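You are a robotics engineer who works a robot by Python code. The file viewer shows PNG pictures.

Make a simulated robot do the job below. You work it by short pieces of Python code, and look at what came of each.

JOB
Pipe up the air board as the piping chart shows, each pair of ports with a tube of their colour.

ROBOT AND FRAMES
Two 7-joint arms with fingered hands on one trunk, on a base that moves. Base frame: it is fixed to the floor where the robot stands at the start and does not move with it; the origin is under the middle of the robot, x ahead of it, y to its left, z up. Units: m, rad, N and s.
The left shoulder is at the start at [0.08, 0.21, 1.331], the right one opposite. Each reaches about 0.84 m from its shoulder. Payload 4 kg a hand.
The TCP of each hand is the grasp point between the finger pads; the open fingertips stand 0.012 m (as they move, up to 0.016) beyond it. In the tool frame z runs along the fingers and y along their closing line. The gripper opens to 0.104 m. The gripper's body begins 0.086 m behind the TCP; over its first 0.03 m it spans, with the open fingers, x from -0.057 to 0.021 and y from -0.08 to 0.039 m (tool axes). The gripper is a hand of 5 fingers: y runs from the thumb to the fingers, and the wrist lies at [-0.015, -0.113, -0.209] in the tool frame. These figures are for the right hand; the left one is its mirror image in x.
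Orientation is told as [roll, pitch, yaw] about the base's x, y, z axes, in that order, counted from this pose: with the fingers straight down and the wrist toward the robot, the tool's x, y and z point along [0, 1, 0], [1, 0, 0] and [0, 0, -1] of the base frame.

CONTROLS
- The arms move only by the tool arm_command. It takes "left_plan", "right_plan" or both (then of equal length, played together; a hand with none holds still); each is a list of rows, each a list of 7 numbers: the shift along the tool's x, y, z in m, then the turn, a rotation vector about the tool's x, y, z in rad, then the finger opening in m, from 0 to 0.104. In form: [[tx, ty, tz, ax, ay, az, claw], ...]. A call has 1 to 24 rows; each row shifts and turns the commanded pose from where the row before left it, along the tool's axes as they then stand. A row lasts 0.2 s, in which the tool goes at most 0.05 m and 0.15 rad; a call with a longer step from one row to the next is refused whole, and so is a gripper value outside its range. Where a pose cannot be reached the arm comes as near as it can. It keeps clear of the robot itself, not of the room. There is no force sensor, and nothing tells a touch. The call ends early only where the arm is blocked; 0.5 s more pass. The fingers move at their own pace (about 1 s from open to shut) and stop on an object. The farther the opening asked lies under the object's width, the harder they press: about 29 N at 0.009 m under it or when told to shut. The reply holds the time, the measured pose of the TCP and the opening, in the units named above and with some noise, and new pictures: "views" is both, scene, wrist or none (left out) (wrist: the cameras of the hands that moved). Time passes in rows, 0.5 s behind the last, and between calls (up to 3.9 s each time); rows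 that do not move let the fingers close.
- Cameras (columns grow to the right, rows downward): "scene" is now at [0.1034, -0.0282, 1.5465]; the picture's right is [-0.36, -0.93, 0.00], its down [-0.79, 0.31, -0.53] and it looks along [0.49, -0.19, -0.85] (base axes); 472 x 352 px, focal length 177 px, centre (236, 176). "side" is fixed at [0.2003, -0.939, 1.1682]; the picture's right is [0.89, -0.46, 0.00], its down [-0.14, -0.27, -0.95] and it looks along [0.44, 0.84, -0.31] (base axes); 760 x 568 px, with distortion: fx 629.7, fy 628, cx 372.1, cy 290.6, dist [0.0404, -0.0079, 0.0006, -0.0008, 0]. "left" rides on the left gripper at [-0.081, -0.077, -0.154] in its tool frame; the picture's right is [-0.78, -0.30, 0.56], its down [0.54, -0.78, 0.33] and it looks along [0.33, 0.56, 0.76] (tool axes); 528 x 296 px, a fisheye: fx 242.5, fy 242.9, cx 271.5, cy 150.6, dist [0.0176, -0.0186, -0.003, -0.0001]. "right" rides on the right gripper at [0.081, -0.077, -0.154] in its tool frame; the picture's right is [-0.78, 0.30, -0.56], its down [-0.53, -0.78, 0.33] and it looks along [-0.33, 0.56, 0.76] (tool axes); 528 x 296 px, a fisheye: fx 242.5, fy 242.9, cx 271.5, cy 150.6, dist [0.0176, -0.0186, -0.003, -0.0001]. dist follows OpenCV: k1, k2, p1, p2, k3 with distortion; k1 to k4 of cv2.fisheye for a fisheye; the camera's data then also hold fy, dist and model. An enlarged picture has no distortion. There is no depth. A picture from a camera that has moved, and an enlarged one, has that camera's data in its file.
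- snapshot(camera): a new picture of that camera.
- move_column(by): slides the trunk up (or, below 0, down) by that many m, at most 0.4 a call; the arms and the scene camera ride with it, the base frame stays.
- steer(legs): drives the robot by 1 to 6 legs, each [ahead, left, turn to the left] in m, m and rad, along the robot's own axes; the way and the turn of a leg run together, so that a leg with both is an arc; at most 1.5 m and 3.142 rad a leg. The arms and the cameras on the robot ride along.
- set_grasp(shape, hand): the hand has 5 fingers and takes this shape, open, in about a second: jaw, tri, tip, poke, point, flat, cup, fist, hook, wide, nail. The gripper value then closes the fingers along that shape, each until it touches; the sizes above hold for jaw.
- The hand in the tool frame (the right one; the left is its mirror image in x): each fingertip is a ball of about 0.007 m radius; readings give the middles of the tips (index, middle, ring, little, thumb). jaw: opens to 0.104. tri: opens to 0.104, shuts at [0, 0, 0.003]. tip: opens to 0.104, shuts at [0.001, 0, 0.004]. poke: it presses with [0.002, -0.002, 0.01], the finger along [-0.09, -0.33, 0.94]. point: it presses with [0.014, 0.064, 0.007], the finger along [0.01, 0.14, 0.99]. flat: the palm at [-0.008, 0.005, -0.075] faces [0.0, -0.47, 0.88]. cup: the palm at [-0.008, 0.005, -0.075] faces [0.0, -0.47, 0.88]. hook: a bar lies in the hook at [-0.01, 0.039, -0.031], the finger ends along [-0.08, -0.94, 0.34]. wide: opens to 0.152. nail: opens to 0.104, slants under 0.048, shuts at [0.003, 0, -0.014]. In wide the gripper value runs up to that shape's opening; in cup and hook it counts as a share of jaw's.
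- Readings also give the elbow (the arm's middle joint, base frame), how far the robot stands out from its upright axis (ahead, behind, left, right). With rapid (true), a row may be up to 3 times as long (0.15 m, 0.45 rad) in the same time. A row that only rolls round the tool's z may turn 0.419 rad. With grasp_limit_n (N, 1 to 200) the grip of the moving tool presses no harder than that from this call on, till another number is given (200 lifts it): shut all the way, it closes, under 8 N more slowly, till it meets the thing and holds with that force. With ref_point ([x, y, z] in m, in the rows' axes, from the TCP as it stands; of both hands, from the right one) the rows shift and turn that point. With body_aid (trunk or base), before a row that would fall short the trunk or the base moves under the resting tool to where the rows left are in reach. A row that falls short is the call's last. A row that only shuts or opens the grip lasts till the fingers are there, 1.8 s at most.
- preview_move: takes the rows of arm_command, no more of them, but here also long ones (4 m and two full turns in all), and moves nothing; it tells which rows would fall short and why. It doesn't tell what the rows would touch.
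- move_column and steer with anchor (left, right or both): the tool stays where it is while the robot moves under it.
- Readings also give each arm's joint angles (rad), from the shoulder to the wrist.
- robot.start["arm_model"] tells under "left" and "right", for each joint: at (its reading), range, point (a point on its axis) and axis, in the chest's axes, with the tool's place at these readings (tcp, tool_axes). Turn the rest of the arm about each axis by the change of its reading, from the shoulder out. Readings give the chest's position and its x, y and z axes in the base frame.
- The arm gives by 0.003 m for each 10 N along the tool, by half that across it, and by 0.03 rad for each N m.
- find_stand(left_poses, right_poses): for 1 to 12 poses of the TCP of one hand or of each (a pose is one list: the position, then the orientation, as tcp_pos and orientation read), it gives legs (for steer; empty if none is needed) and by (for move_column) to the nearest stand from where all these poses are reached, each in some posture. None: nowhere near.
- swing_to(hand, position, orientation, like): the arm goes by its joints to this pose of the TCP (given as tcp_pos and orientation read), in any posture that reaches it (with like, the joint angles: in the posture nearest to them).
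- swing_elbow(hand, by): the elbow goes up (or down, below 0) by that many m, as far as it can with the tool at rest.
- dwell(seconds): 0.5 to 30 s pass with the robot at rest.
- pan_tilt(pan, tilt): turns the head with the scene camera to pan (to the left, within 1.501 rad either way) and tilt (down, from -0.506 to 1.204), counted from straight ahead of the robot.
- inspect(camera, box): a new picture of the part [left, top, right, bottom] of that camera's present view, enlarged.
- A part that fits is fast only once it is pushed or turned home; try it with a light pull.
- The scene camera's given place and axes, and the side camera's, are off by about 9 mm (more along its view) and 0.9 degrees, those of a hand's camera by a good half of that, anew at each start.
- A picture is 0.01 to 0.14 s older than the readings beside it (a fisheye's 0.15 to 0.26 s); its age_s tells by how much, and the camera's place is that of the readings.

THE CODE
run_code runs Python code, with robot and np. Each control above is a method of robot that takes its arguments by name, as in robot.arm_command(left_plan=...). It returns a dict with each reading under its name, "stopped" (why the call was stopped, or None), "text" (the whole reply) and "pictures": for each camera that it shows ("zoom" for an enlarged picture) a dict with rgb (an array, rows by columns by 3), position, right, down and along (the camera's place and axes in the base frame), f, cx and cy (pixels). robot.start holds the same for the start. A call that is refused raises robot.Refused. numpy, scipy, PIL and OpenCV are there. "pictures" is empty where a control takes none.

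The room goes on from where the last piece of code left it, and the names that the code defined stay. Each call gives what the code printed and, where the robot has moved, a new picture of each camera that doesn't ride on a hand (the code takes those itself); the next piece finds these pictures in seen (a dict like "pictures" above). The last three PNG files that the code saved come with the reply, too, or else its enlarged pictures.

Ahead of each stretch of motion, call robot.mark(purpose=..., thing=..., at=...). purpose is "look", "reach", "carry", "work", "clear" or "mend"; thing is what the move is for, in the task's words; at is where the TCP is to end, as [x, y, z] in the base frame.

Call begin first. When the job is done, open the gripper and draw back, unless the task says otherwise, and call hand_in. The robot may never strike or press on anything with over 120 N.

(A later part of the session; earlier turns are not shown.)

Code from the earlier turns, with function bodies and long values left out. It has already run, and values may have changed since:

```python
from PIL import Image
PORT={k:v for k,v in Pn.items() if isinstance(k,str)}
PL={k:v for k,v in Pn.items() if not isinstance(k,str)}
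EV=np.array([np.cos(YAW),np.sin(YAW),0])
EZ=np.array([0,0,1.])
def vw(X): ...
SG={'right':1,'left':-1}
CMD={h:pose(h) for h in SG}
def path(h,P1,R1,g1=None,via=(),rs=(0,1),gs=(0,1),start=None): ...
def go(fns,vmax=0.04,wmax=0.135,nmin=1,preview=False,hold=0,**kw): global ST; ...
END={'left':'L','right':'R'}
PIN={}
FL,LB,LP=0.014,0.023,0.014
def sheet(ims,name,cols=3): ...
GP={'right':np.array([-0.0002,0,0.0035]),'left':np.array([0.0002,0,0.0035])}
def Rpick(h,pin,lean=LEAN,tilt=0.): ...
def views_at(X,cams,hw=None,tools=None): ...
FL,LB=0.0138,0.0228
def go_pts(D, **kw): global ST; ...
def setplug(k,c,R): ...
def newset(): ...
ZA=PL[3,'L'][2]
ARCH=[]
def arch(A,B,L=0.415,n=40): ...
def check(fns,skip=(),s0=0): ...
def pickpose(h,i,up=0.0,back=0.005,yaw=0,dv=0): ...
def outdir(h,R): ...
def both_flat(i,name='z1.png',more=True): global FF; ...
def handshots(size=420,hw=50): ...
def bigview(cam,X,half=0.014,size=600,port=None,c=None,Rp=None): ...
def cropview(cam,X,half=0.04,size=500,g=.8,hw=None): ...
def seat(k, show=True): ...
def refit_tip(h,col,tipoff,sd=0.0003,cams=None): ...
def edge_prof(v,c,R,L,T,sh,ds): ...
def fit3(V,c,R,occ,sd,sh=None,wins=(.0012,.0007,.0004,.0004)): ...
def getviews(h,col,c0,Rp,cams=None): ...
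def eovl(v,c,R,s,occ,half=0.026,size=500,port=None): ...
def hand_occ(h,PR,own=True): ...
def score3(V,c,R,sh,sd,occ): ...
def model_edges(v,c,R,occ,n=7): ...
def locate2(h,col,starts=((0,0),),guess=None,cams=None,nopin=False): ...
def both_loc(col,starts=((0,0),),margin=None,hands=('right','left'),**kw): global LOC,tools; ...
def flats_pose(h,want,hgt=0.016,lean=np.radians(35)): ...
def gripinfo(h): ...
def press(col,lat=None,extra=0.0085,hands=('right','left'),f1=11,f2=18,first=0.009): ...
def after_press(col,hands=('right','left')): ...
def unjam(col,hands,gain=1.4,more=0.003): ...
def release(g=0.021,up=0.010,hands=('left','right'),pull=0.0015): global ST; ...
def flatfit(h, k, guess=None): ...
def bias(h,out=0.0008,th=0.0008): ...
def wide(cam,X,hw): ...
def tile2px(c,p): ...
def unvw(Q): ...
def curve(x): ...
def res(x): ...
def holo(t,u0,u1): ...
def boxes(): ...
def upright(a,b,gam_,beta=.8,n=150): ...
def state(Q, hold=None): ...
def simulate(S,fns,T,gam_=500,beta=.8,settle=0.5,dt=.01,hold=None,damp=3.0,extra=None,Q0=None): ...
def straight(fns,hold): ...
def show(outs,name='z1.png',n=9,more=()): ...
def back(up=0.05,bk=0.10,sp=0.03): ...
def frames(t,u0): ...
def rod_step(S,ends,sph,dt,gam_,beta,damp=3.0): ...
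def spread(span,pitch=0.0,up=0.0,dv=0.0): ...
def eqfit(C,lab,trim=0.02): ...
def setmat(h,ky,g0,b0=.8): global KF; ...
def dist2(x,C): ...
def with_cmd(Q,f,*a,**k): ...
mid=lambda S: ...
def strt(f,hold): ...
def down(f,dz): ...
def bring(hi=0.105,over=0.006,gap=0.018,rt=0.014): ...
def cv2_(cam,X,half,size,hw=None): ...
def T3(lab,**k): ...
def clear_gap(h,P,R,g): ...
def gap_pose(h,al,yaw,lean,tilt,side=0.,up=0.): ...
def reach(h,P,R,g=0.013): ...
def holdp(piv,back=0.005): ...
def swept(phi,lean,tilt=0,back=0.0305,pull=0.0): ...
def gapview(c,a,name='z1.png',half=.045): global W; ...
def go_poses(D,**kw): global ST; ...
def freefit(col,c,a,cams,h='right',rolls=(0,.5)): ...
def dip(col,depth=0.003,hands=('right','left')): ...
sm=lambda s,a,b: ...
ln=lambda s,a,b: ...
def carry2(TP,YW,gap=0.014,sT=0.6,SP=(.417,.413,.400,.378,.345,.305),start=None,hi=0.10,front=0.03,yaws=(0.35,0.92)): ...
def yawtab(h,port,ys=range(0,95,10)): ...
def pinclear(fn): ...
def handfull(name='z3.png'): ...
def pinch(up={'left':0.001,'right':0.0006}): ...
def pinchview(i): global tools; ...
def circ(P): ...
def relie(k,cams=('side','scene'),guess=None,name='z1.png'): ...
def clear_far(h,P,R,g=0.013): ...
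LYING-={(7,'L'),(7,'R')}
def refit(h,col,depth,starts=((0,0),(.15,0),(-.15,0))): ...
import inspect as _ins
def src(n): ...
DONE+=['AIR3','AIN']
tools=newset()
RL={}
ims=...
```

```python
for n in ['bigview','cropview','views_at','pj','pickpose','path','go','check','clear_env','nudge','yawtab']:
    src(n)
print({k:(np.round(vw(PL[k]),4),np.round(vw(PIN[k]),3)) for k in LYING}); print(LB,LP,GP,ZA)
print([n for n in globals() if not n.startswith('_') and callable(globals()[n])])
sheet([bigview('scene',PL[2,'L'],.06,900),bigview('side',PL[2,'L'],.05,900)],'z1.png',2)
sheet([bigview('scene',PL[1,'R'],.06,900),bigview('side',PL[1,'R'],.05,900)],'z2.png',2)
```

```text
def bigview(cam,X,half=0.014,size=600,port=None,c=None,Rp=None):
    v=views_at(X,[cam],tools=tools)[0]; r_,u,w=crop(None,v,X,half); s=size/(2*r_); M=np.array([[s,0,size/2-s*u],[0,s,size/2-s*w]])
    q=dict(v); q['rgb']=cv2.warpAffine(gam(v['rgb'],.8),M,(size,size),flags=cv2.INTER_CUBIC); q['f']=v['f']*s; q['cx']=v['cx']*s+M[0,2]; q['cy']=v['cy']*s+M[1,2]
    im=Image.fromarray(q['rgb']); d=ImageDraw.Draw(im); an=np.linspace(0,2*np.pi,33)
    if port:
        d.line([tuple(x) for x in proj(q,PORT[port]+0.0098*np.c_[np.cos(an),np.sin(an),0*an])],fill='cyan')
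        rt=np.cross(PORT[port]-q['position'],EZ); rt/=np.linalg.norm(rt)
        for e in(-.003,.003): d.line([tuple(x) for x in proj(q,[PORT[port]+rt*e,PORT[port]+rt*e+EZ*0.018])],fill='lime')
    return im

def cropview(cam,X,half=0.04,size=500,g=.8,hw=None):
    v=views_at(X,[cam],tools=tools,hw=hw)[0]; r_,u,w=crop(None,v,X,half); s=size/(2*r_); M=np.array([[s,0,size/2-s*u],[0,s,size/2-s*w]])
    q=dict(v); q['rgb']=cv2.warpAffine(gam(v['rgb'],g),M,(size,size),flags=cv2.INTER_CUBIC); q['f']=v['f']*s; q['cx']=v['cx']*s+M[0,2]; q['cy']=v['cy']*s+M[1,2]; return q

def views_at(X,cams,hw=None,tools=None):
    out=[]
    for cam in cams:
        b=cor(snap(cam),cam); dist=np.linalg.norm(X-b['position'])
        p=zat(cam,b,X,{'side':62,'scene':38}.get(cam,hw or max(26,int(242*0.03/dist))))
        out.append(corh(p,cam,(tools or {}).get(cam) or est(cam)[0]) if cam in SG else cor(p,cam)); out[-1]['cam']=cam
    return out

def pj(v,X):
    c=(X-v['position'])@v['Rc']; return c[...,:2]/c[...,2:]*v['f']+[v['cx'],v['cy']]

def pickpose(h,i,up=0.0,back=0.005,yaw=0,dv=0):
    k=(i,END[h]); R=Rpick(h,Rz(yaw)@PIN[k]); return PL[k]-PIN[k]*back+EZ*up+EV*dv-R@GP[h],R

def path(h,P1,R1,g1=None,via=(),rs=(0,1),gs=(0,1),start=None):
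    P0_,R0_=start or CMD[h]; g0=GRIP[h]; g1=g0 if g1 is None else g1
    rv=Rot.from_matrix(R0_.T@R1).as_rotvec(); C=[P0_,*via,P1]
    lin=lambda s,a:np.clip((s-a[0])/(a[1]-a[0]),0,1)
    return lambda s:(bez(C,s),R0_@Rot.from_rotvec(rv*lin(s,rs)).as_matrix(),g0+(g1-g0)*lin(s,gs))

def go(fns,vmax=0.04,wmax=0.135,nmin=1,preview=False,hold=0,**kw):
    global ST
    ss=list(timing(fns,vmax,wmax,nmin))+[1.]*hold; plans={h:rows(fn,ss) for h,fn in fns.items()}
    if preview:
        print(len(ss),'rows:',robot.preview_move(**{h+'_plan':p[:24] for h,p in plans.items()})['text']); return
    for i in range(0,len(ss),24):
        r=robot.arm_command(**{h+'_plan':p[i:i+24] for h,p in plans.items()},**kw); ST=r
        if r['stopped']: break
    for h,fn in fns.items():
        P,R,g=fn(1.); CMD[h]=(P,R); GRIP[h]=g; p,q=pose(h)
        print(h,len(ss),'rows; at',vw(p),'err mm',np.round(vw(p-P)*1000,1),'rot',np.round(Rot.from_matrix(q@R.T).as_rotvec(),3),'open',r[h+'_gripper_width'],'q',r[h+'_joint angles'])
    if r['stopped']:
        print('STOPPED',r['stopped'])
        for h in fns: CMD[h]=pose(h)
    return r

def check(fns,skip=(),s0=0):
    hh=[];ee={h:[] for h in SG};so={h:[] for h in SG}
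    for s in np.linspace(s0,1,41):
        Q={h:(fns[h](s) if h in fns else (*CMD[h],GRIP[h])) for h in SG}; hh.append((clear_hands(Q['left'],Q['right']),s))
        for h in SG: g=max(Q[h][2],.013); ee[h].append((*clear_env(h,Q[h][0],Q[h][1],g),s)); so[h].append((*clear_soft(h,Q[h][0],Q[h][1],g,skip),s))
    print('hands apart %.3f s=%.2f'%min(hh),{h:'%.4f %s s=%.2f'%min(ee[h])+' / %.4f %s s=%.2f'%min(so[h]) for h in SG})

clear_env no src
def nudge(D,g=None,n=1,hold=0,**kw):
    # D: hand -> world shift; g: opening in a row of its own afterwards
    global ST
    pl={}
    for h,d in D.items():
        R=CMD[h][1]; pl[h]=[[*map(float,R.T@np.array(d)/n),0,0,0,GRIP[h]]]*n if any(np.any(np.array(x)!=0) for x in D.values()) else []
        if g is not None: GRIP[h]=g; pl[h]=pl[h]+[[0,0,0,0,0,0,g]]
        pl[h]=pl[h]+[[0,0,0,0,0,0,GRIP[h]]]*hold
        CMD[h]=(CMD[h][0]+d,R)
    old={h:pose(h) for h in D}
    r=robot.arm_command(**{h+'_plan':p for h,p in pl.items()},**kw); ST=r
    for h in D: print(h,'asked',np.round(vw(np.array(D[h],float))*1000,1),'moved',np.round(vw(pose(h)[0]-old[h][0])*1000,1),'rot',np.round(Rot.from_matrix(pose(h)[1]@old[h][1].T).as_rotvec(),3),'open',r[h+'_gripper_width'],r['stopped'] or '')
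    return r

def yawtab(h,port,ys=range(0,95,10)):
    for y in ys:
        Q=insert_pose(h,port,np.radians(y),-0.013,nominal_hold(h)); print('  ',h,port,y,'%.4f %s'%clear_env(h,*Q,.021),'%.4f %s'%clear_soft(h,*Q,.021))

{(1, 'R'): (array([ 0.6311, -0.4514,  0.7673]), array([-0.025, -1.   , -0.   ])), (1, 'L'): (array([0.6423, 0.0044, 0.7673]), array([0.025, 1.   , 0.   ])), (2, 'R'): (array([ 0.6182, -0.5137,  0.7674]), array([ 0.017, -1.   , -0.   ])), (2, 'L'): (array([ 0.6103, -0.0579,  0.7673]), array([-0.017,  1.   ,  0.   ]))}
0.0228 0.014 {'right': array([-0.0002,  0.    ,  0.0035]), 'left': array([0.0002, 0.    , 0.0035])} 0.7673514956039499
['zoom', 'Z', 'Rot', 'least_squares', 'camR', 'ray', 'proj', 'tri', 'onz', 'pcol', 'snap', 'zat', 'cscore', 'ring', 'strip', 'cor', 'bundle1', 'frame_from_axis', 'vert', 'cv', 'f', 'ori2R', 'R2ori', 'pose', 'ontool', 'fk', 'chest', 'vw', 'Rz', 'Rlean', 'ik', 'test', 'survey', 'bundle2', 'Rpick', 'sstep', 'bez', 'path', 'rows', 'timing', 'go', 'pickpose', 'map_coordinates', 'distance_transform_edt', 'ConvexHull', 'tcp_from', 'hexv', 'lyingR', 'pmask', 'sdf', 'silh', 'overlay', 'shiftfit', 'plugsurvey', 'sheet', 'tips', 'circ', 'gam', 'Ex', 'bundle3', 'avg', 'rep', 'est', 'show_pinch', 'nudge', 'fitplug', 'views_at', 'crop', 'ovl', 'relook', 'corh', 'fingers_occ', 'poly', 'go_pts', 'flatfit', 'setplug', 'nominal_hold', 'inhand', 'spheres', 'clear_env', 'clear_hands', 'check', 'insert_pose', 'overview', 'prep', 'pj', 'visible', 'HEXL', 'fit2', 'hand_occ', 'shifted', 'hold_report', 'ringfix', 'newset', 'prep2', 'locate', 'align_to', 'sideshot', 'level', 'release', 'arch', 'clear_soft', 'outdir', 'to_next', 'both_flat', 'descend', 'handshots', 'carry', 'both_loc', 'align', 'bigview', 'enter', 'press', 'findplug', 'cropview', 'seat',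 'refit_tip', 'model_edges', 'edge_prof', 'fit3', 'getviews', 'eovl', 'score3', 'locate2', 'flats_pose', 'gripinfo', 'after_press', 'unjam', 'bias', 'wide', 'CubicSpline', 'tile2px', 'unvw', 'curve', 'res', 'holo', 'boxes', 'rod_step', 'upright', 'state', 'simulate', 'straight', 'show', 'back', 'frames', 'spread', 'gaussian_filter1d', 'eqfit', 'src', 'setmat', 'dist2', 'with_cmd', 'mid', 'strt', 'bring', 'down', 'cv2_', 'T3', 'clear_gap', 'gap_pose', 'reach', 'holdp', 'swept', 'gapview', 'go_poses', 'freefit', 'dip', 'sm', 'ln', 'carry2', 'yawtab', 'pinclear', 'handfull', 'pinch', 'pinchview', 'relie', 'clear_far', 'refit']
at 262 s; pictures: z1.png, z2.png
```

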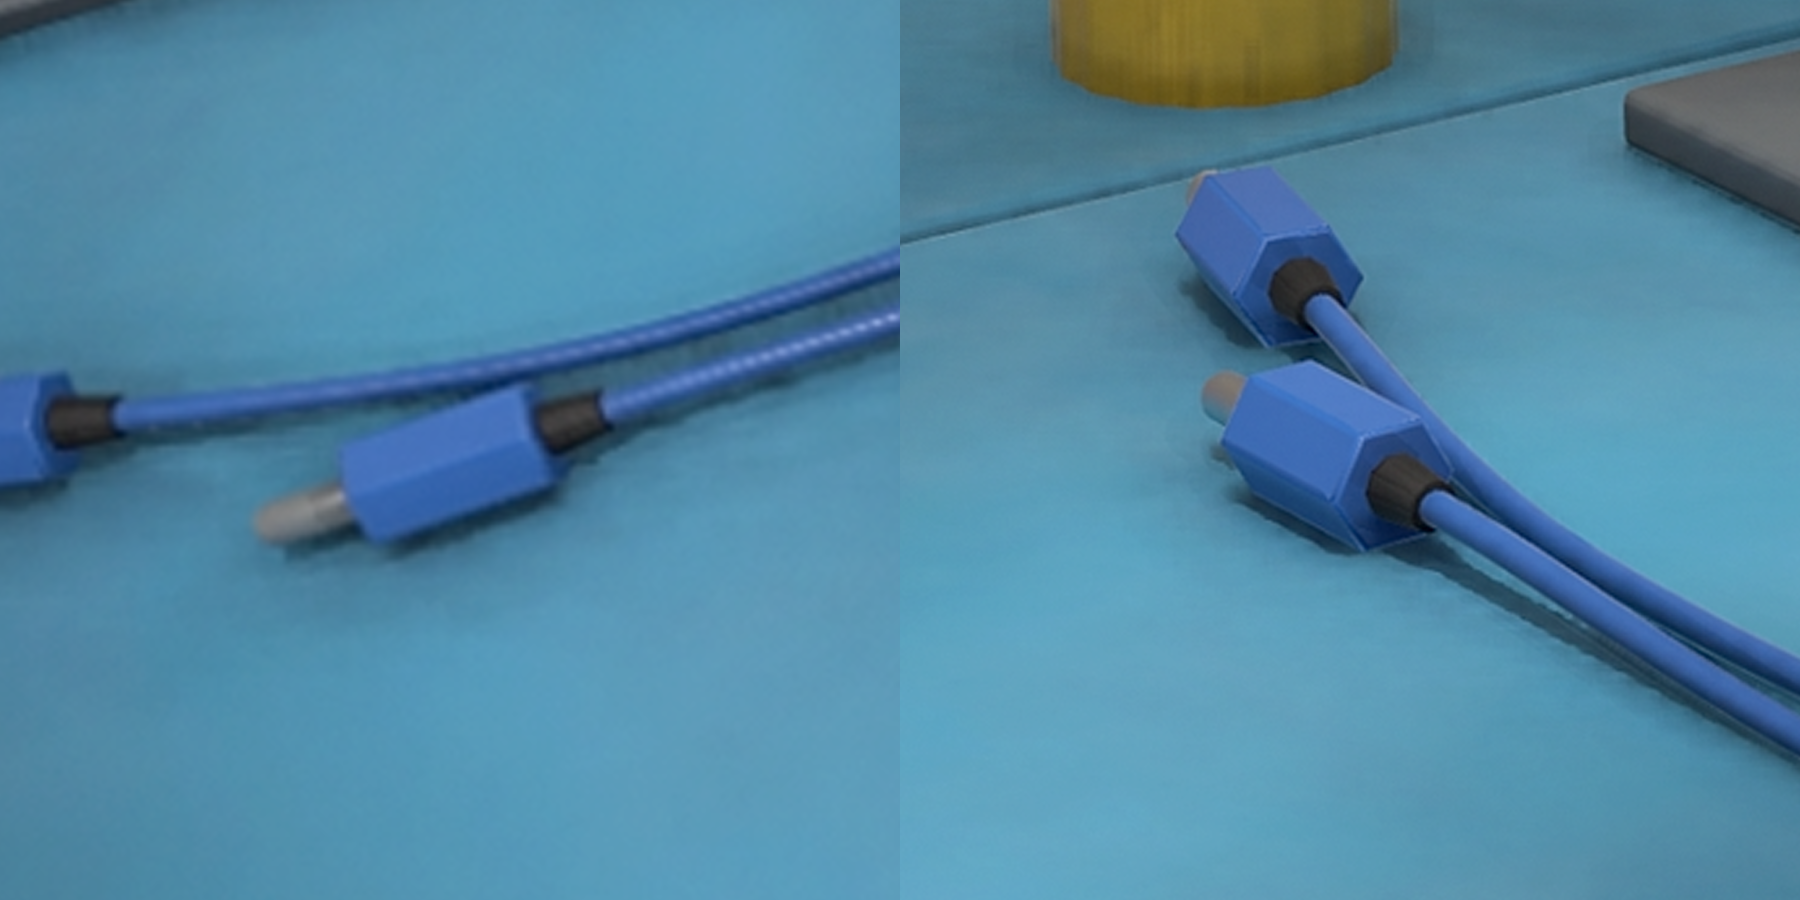

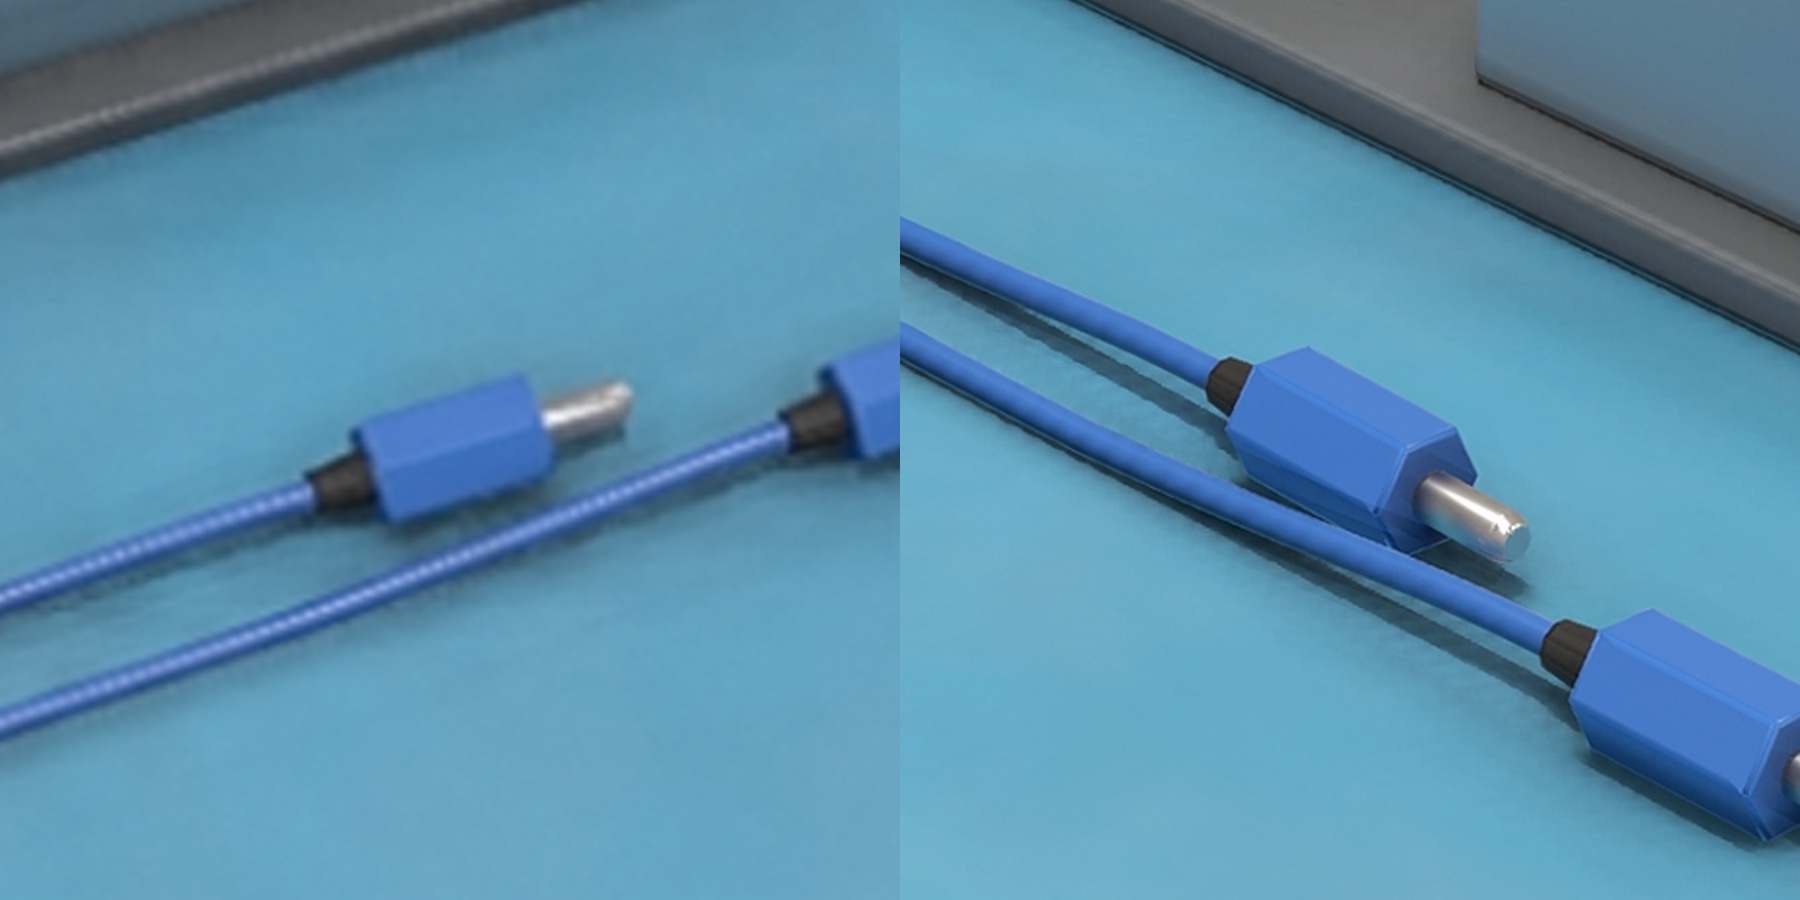

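```python
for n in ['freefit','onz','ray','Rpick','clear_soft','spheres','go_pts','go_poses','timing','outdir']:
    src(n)
v=views_at(PL[2,'L'],['scene'],tools=tools)[0]
q=cropview('scene',PL[2,'L'],.06,900)
Image.fromarray(q['rgb']).save('z1.png')
for nm,p,z in [('pin tip',(256,529),ZA),('boot end',(607,411),ZA),('t1',(125,415),ZA),('t1',(200,407),ZA-.0005),('t1',(300,396),ZA-.001),('t1',(400,383),ZA-.002),('t1',(500,367),ZA-.003),('t1',(600,348),ZA-.004),('t1',(700,325),ZA-.0045),('t1',(880,270),ZA-.005),('t2',(880,325),ZA-.004)]:
    d=q['along']+q['right']*(p[0]-q['cx'])/q['f']+q['down']*(p[1]-q['cy'])/q['f']; X=q['position']+d*(z-q['position'][2])/d[2]; print(nm,vw(X))
for h in SG: print(h,vw(Rpick(h,PIN[2,END[h]])[:,2]),vw(Rpick(h,PIN[2,END[h]])[:,1]))
```

```text
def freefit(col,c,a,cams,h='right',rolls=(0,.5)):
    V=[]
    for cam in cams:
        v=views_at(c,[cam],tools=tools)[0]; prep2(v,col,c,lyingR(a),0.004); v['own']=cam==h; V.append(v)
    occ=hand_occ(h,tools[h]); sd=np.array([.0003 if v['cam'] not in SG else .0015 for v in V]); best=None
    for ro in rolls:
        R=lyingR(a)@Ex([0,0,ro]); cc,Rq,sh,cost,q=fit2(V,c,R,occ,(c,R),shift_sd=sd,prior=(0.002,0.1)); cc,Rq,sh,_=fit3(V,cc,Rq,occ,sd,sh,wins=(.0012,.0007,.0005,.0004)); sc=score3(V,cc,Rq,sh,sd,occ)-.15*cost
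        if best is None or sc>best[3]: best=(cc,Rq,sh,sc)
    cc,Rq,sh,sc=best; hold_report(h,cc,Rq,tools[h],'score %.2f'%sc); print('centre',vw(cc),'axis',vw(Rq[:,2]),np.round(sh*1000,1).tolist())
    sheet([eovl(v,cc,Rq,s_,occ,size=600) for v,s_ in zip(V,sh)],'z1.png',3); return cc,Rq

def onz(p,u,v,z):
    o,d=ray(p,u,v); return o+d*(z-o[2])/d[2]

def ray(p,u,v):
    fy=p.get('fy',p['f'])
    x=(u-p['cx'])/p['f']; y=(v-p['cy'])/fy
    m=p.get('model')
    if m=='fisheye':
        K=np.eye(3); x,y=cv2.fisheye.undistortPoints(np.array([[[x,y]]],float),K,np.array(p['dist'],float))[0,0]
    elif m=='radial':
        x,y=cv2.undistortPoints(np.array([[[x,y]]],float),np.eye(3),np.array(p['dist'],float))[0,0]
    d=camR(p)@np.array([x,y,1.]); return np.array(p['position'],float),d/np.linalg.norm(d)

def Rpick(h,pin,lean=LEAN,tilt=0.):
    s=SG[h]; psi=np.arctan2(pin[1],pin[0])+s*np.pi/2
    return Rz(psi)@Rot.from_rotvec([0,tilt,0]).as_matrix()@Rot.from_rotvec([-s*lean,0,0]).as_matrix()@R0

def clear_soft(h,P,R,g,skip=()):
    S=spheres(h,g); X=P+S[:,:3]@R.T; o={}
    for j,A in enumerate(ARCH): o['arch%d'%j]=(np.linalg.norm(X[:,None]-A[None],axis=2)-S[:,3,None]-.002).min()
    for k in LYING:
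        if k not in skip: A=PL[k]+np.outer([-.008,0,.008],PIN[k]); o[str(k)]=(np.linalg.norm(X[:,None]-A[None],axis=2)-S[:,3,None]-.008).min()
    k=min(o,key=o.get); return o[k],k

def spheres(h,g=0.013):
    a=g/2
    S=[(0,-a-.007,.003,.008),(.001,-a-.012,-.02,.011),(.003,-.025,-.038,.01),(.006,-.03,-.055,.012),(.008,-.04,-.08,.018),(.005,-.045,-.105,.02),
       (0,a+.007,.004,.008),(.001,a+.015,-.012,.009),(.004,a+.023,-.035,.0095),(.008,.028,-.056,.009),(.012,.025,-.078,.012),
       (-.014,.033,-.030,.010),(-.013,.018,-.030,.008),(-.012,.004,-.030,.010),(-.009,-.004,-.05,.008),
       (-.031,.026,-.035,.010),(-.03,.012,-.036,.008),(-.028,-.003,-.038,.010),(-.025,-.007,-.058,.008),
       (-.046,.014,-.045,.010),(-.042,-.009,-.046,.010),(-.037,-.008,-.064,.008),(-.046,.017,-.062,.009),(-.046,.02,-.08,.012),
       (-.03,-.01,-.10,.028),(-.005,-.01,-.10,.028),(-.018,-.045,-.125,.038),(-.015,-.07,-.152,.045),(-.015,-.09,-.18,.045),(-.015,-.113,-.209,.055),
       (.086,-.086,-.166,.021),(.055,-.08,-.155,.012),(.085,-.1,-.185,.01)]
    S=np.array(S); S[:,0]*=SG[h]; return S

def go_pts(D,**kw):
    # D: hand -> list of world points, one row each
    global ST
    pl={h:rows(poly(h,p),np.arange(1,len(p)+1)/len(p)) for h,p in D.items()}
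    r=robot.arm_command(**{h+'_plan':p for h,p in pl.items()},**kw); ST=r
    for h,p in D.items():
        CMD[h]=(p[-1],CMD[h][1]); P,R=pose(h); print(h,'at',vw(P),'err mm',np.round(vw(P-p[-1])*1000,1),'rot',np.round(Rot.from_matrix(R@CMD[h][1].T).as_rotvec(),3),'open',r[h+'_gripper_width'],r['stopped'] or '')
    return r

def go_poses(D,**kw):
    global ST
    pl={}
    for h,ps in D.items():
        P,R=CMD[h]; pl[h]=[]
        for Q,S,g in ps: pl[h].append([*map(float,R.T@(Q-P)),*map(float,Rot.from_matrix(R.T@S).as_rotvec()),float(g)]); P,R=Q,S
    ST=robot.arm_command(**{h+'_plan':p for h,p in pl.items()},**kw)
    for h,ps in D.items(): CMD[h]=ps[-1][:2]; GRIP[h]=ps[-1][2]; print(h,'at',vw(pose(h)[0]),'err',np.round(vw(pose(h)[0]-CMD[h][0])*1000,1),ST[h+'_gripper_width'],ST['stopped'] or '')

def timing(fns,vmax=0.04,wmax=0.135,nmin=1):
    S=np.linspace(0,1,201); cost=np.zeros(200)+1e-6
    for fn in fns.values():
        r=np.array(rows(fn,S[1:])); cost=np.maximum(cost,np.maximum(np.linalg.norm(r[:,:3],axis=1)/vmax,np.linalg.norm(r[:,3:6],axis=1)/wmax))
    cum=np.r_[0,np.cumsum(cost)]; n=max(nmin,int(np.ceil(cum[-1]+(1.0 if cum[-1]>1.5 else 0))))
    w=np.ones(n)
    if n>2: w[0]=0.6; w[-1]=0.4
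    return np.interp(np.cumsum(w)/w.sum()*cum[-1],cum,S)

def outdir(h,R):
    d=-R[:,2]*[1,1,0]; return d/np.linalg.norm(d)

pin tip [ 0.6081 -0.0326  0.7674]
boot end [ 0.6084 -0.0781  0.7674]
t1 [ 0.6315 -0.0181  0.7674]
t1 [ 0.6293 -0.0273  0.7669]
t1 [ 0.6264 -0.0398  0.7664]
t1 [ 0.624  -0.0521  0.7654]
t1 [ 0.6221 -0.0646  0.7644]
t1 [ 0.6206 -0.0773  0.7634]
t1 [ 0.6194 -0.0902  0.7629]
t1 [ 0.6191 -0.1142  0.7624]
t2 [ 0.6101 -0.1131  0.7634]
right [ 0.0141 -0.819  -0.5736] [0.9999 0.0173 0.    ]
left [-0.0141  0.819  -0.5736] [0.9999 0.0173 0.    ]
at 262 s; pictures: z1.png
```

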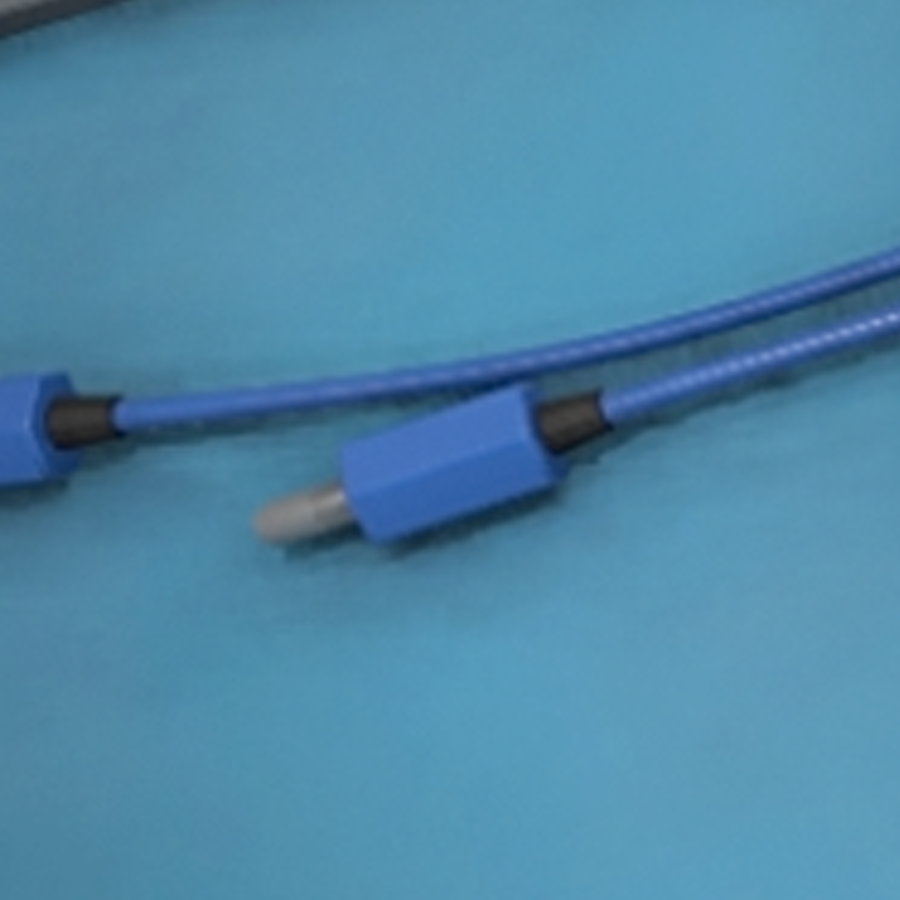

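```python
PL[2,'L']=unvw([0.6088,-0.0579,ZA]) if True else None
PIN[2,'L']=unvw([-0.007,1,0])-unvw([0,0,0]); PIN[2,'L']/=np.linalg.norm(PIN[2,'L'])
for k in [(1,'L'),(2,'R'),(1,'R')]: setplug(k,*RL[k][:2])
print({k:(np.round(vw(PL[k]),4),np.round(vw(PIN[k]),3)) for k in LYING})
def to_next2(i,pk,rs=(0.3,0.95),out=0.05):
    fn={}
    for h in SG:
        P0_,R0_=CMD[h]; P,R=pickpose(h,i,**dict(dict(up=0.022),**pk.get(h,{}))); o=outdir(h,R0_)
        fn[h]=path(h,P,R,0.023,via=[P0_+o*out+EZ*0.04,P0_+o*out+EZ*0.06-EV*0.08,P+EZ*0.12+EV*0.02,P+EZ*0.06],rs=rs)
    return fn
fn=to_next2(2,{'left':dict(back=-0.031,dv=-0.0105)})
check(fn,skip=[(2,'L'),(2,'R')]); check(fn,skip=[(2,'L'),(2,'R')],s0=.1); go(fn,preview=True)
for h,p in [('left','AIR2'),('right','CIN'),('left','AIR1'),('right','BIN')]: yawtab(h,p)
```

```text
{(1, 'R'): (array([ 0.6304, -0.4517,  0.7674]), array([-0.003, -1.   , -0.   ])), (1, 'L'): (array([0.6364, 0.0024, 0.7674]), array([0.242, 0.97 , 0.   ])), (2, 'R'): (array([ 0.6171, -0.514 ,  0.7674]), array([ 0.021, -1.   , -0.   ])), (2, 'L'): (array([ 0.6088, -0.0579,  0.7674]), array([-0.007,  1.   ,  0.   ]))}
hands apart 0.043 s=0.95 {'right': '0.0005 AIN s=0.00 / 0.0069 arch6 s=0.00', 'left': '0.0028 AIR3 s=0.00 / 0.0146 arch6 s=0.03'}
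hands apart 0.043 s=0.95 {'right': '0.0252 AIN s=0.10 / 0.0253 arch6 s=0.10', 'left': "0.0199 AIR3 s=0.10 / 0.0191 (1, 'L') s=1.00"}
17 rows: every row is in reach
left fingertips at the last pose, as now bent (base frame): [[0.613, 0.06, 0.789], [0.597, 0.018, 0.826], [0.594, 0.022, 0.844], [0.592, 0.023, 0.856], [0.577, 0.054, 0.789]]
right fingertips at the last pose, as now bent (base frame): [[0.698, -0.413, 0.788], [0.669, -0.38, 0.826], [0.666, -0.382, 0.844], [0.667, -0.384, 0.856], [0.662, -0.418, 0.789]]
   left AIR2 0 0.0092 AIR 0.0410 arch6
   left AIR2 10 0.0092 AIR 0.0386 arch6
   left AIR2 20 0.0092 AIR 0.0360 arch6
   left AIR2 30 0.0092 AIR 0.0334 arch6
   left AIR2 40 0.0092 AIR 0.0309 arch6
   left AIR2 50 0.0092 AIR 0.0277 arch6
   left AIR2 60 0.0092 AIR 0.0233 arch6
   left AIR2 70 0.0092 AIR 0.0089 arch6
   left AIR2 80 0.0089 AIR3 -0.0066 arch6
   left AIR2 90 0.0084 AIR3 -0.0213 arch6
   right CIN 0 0.0039 CPOT -0.0021 arch3
   right CIN 10 0.0069 CPOT 0.0016 arch3
   right CIN 20 0.0090 C 0.0109 arch3
   right CIN 30 0.0090 C 0.0200 arch3
   right CIN 40 0.0090 C 0.0239 arch3
   right CIN 50 0.0090 C 0.0264 arch3
   right CIN 60 0.0090 C 0.0291 arch3
   right CIN 70 0.0090 C 0.0320 arch3
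   right CIN 80 0.0090 C 0.0348 arch3
   right CIN 90 0.0090 C 0.0376 arch3
   left AIR1 0 -0.0153 cup 0.0785 arch6
   left AIR1 10 -0.0096 cup 0.0759 arch6
   left AIR1 20 -0.0019 cup 0.0730 arch6
   left AIR1 30 0.0092 AIR 0.0701 arch6
   left AIR1 40 0.0092 AIR 0.0674 arch6
   left AIR1 50 0.0092 AIR 0.0615 arch6
   left AIR1 60 0.0092 AIR 0.0464 arch6
   left AIR1 70 0.0092 AIR 0.0310 arch6
   left AIR1 80 0.0092 AIR 0.0157 arch6
   left AIR1 90 0.0092 AIR 0.0016 arch6
   right BIN 0 0.0038 BPOT 0.0073 arch5
   right BIN 10 0.0069 BPOT 0.0131 arch5
   right BIN 20 0.0091 B 0.0170 arch5
   right BIN 30 0.0091 B 0.0213 arch5
   right BIN 40 0.0091 B 0.0258 arch5
   right BIN 50 0.0091 B 0.0302 arch5
   right BIN 60 0.0091 B 0.0333 arch5
   right BIN 70 0.0091 B 0.0359 arch5
   right BIN 80 0.0091 B 0.0275 arch6
   right BIN 90 0.0091 B 0.0147 arch6
at 262 s; pictures: scene, side
```

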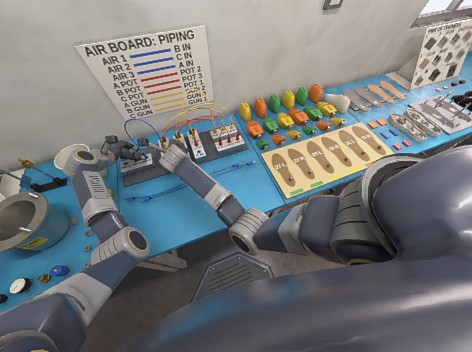

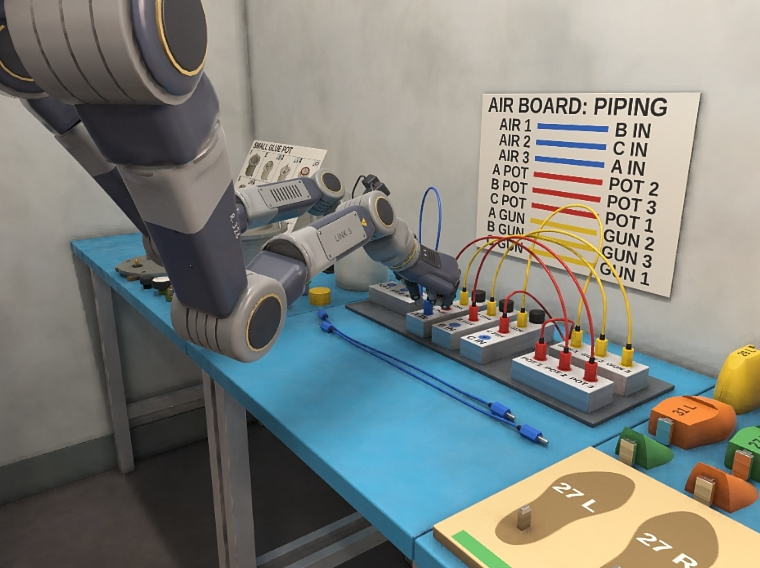

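```python
robot.mark(purpose='reach',thing='second blue tube (both plugs)',at=[float(x) for x in pickpose('right',2)[0]])
go(fn,hold=1)
both_flat(2)
tools=newset(); sheet([seat('AIR3'),seat('AIN'),bigview('left',PL[2,'L']+PIN[2,'L']*.02,.04,700)],'z2.png',3)
```

```text
right 18 rows; at [ 0.6136 -0.5059  0.7935] err mm [-3.4  0.2  2.3] rot [-0.001 -0.002 -0.002] open 0.0214 q [-0.494, 0.155, 0.119, 1.4, -1.089, -1.218, 0.232]
left 18 rows; at [ 0.5972 -0.0307  0.7917] err mm [-0.9 -0.8  0.5] rot [ 0.     0.004 -0.001] open 0.0228 q [-0.312, 0.145, -0.178, 1.408, -1.059, -1.346, 0.302]
(2, 'R') n 66 q 0.73 moved mm [ 0.7  0.  -0.2] yaw -0.002 | index [14.3  5.4 23.6] thumb [-21.8   5.   24.3]
(2, 'L') n 66 q 0.61 moved mm [-0.7 -0.   0. ] yaw 0.007 | index [ 8.5 29.8 21.3] thumb [-29.3  29.6  21.8]
AIR3 gap mm 0.8  fit 0.33
AIN gap mm 4.9  fit 0.80
at 267 s; pictures: scene, side, z1.png
```

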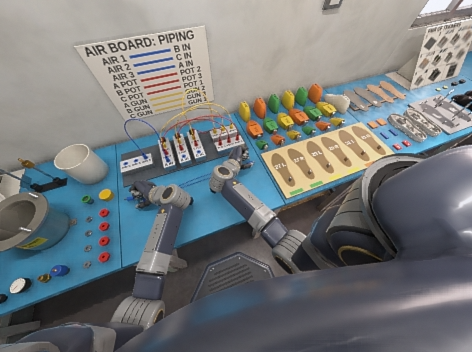

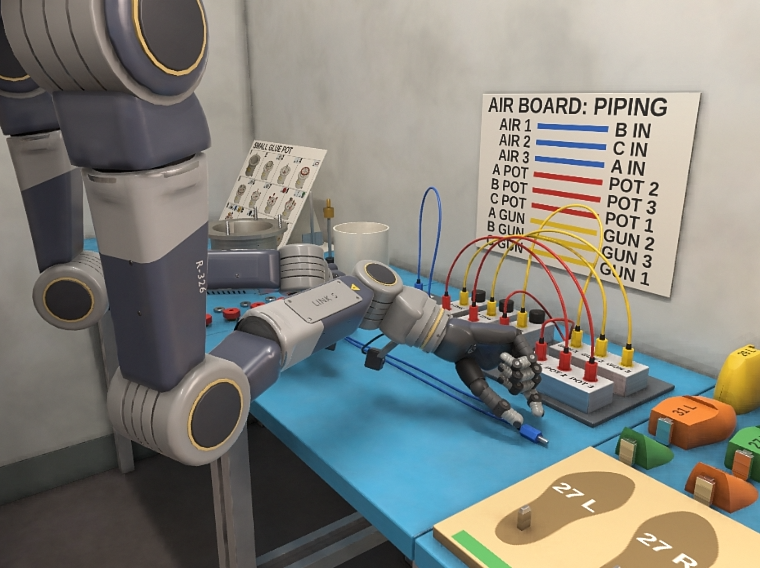

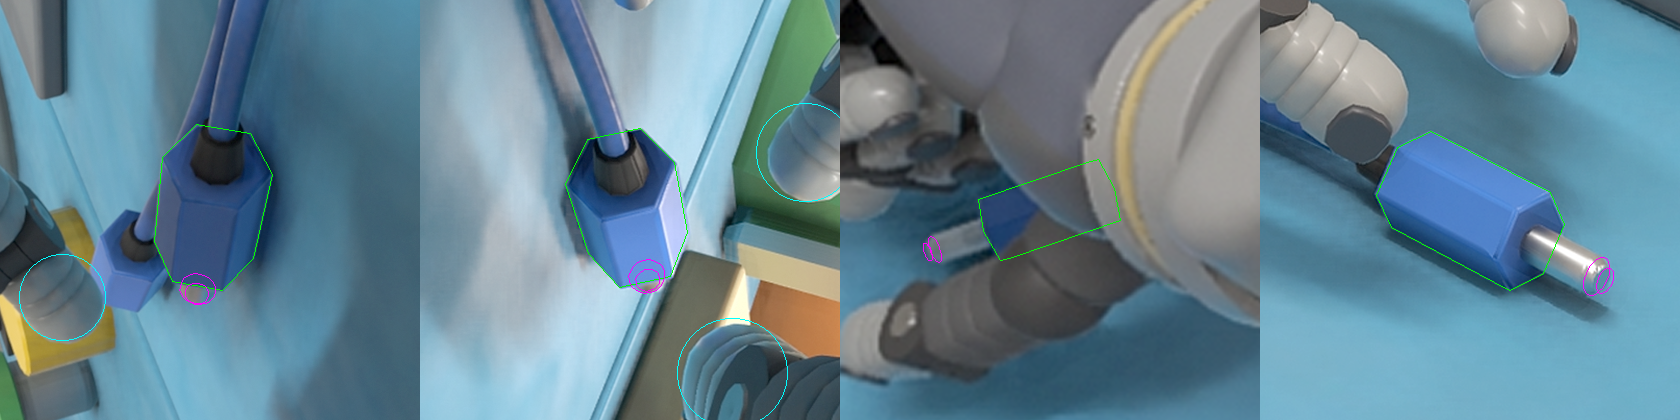

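```python
D={}
c,Rp,_,PR=FF['left']; CMD['left']=PR; c=c+EZ*0.0007; mid0=PR[0]+PR[1]@GP['left']; a=PIN[2,'L']; lat_=np.cross(a,EZ); print(vw(lat_))
D['left']=[PR[0]+(c+lat_*(l-18.9)/1000+a*ax/1000+EZ*(z/1000-0.0003)-mid0) for l,ax,z in [(8.5,31.5,12),(8.5,32,3),(9,32,0.4),(15,30,0.3),(22,26,0.3),(20,15,0.2),(18.9,3,0),(18.9,-4.7,0),(18.9,-4.7,0)]]
c,Rp,_,PR=FF['right']; CMD['right']=PR; d=c-PIN[2,'R']*0.0047-EZ*0.0003-(PR[0]+PR[1]@GP['right']); hz=d*[1,1,0]
D['right']=[PR[0]+hz*a_+EZ*d[2]*b for a_,b in((.5,.1),(.9,.25),(1,.42),(1,.6),(1,.75),(1,.88),(1,.97),(1,1),(1,1))]
print([vw(x) for x in D['left']],vw(D['right'][-1]))
go_pts(D); both_flat(2)
tools=newset(); sheet([bigview('left',PL[2,'L'],.035,600),bigview('scene',PL[2,'L']+PIN[2,'L']*.03,.06,600),bigview('right',PL[2,'R'],.03,600)],'z2.png',3)
```

```text
[ 1.     0.007 -0.   ]
[array([ 0.5975, -0.0295,  0.7816]), array([ 0.5975, -0.029 ,  0.7726]), array([ 0.598, -0.029,  0.77 ]), array([ 0.604 , -0.0309,  0.7699]), array([ 0.6111, -0.0349,  0.7699]), array([ 0.6091, -0.0459,  0.7698]), array([ 0.6081, -0.0579,  0.7696]), array([ 0.6082, -0.0656,  0.7696]), array([ 0.6082, -0.0656,  0.7696])] [ 0.6177 -0.5063  0.7687]
left at [ 0.6068 -0.0639  0.7692] err mm [-1.3  1.7 -0.4] rot [ 0.001 -0.002 -0.002] open 0.0254 
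right at [ 0.618  -0.5048  0.7699] err mm [0.2 1.5 1.2] rot [-0.004 -0.006 -0.003] open 0.019 
(2, 'R') n 37 q 0.73 moved mm [2.  0.  0.2] yaw 0.016 | index [16.7  6.4 -0.7] thumb [-19.9   5.9   1.1]
(2, 'L') n 46 q 0.57 moved mm [-1.8 -0.  -1.4] yaw -0.002 | index [19.2 -4.3  1.5] thumb [-17.9  -3.3   0.6]
at 269 s; pictures: scene, side, z1.png, z2.png
```

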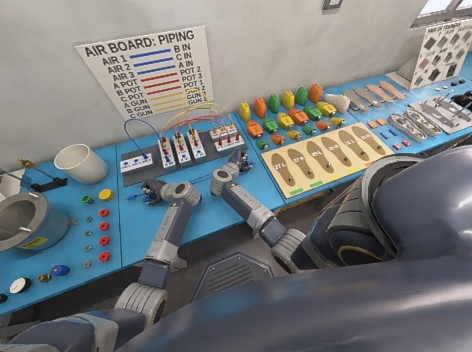

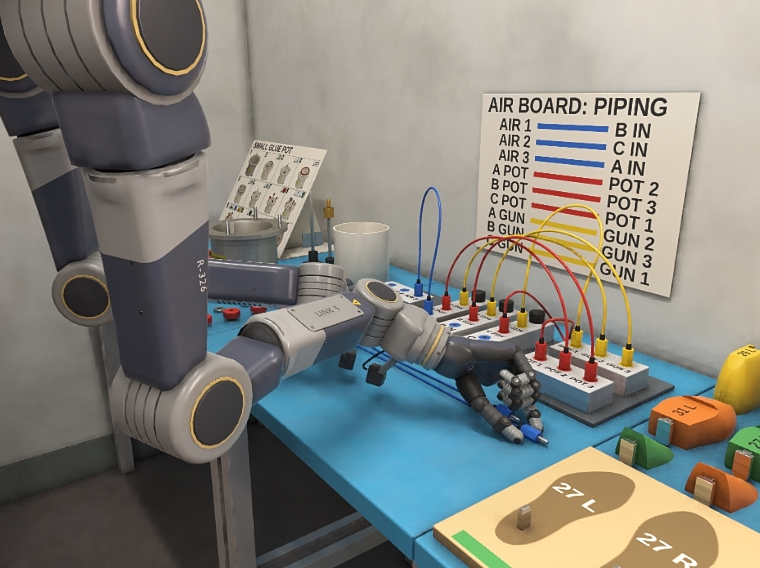

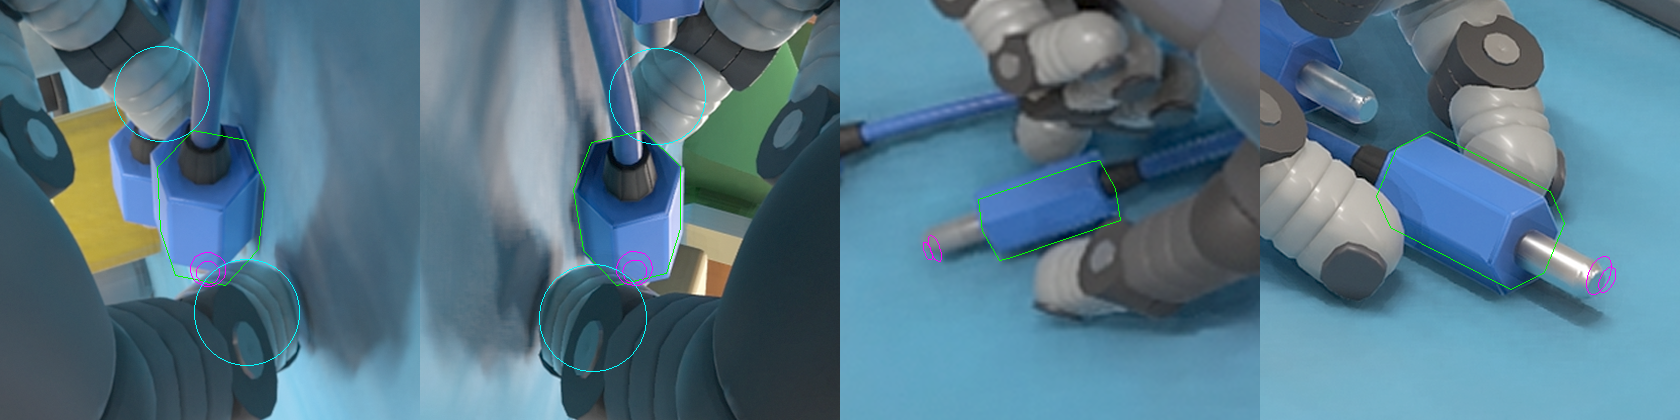

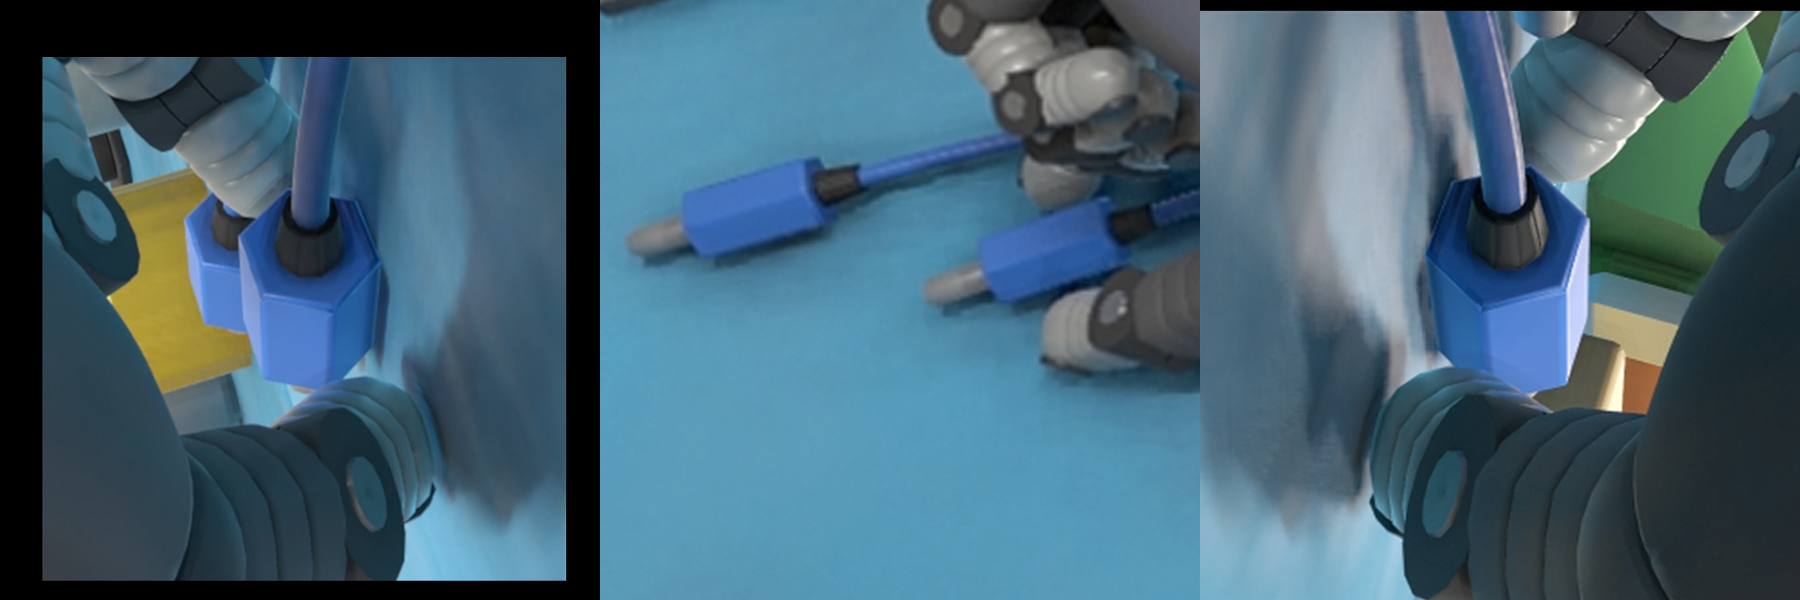

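```python
pinch({'left':0.0005,'right':0.0002}); pinchview(2)
```

```text
right at [ 0.619  -0.5037  0.771 ] err [1.3 2.6 2.1] 0.0074 
left at [ 0.6072 -0.0642  0.7691] err [-1.   1.4 -1. ] 0.0195 
[[-0.0003, 0.0139, 0.0033], [-0.0006, -0.0139, 0.0023]] [[0.0005, 0.0135, 0.005], [-0.0011, -0.0121, 0.0027]]
at 270 s; pictures: scene, side, z1.png
```

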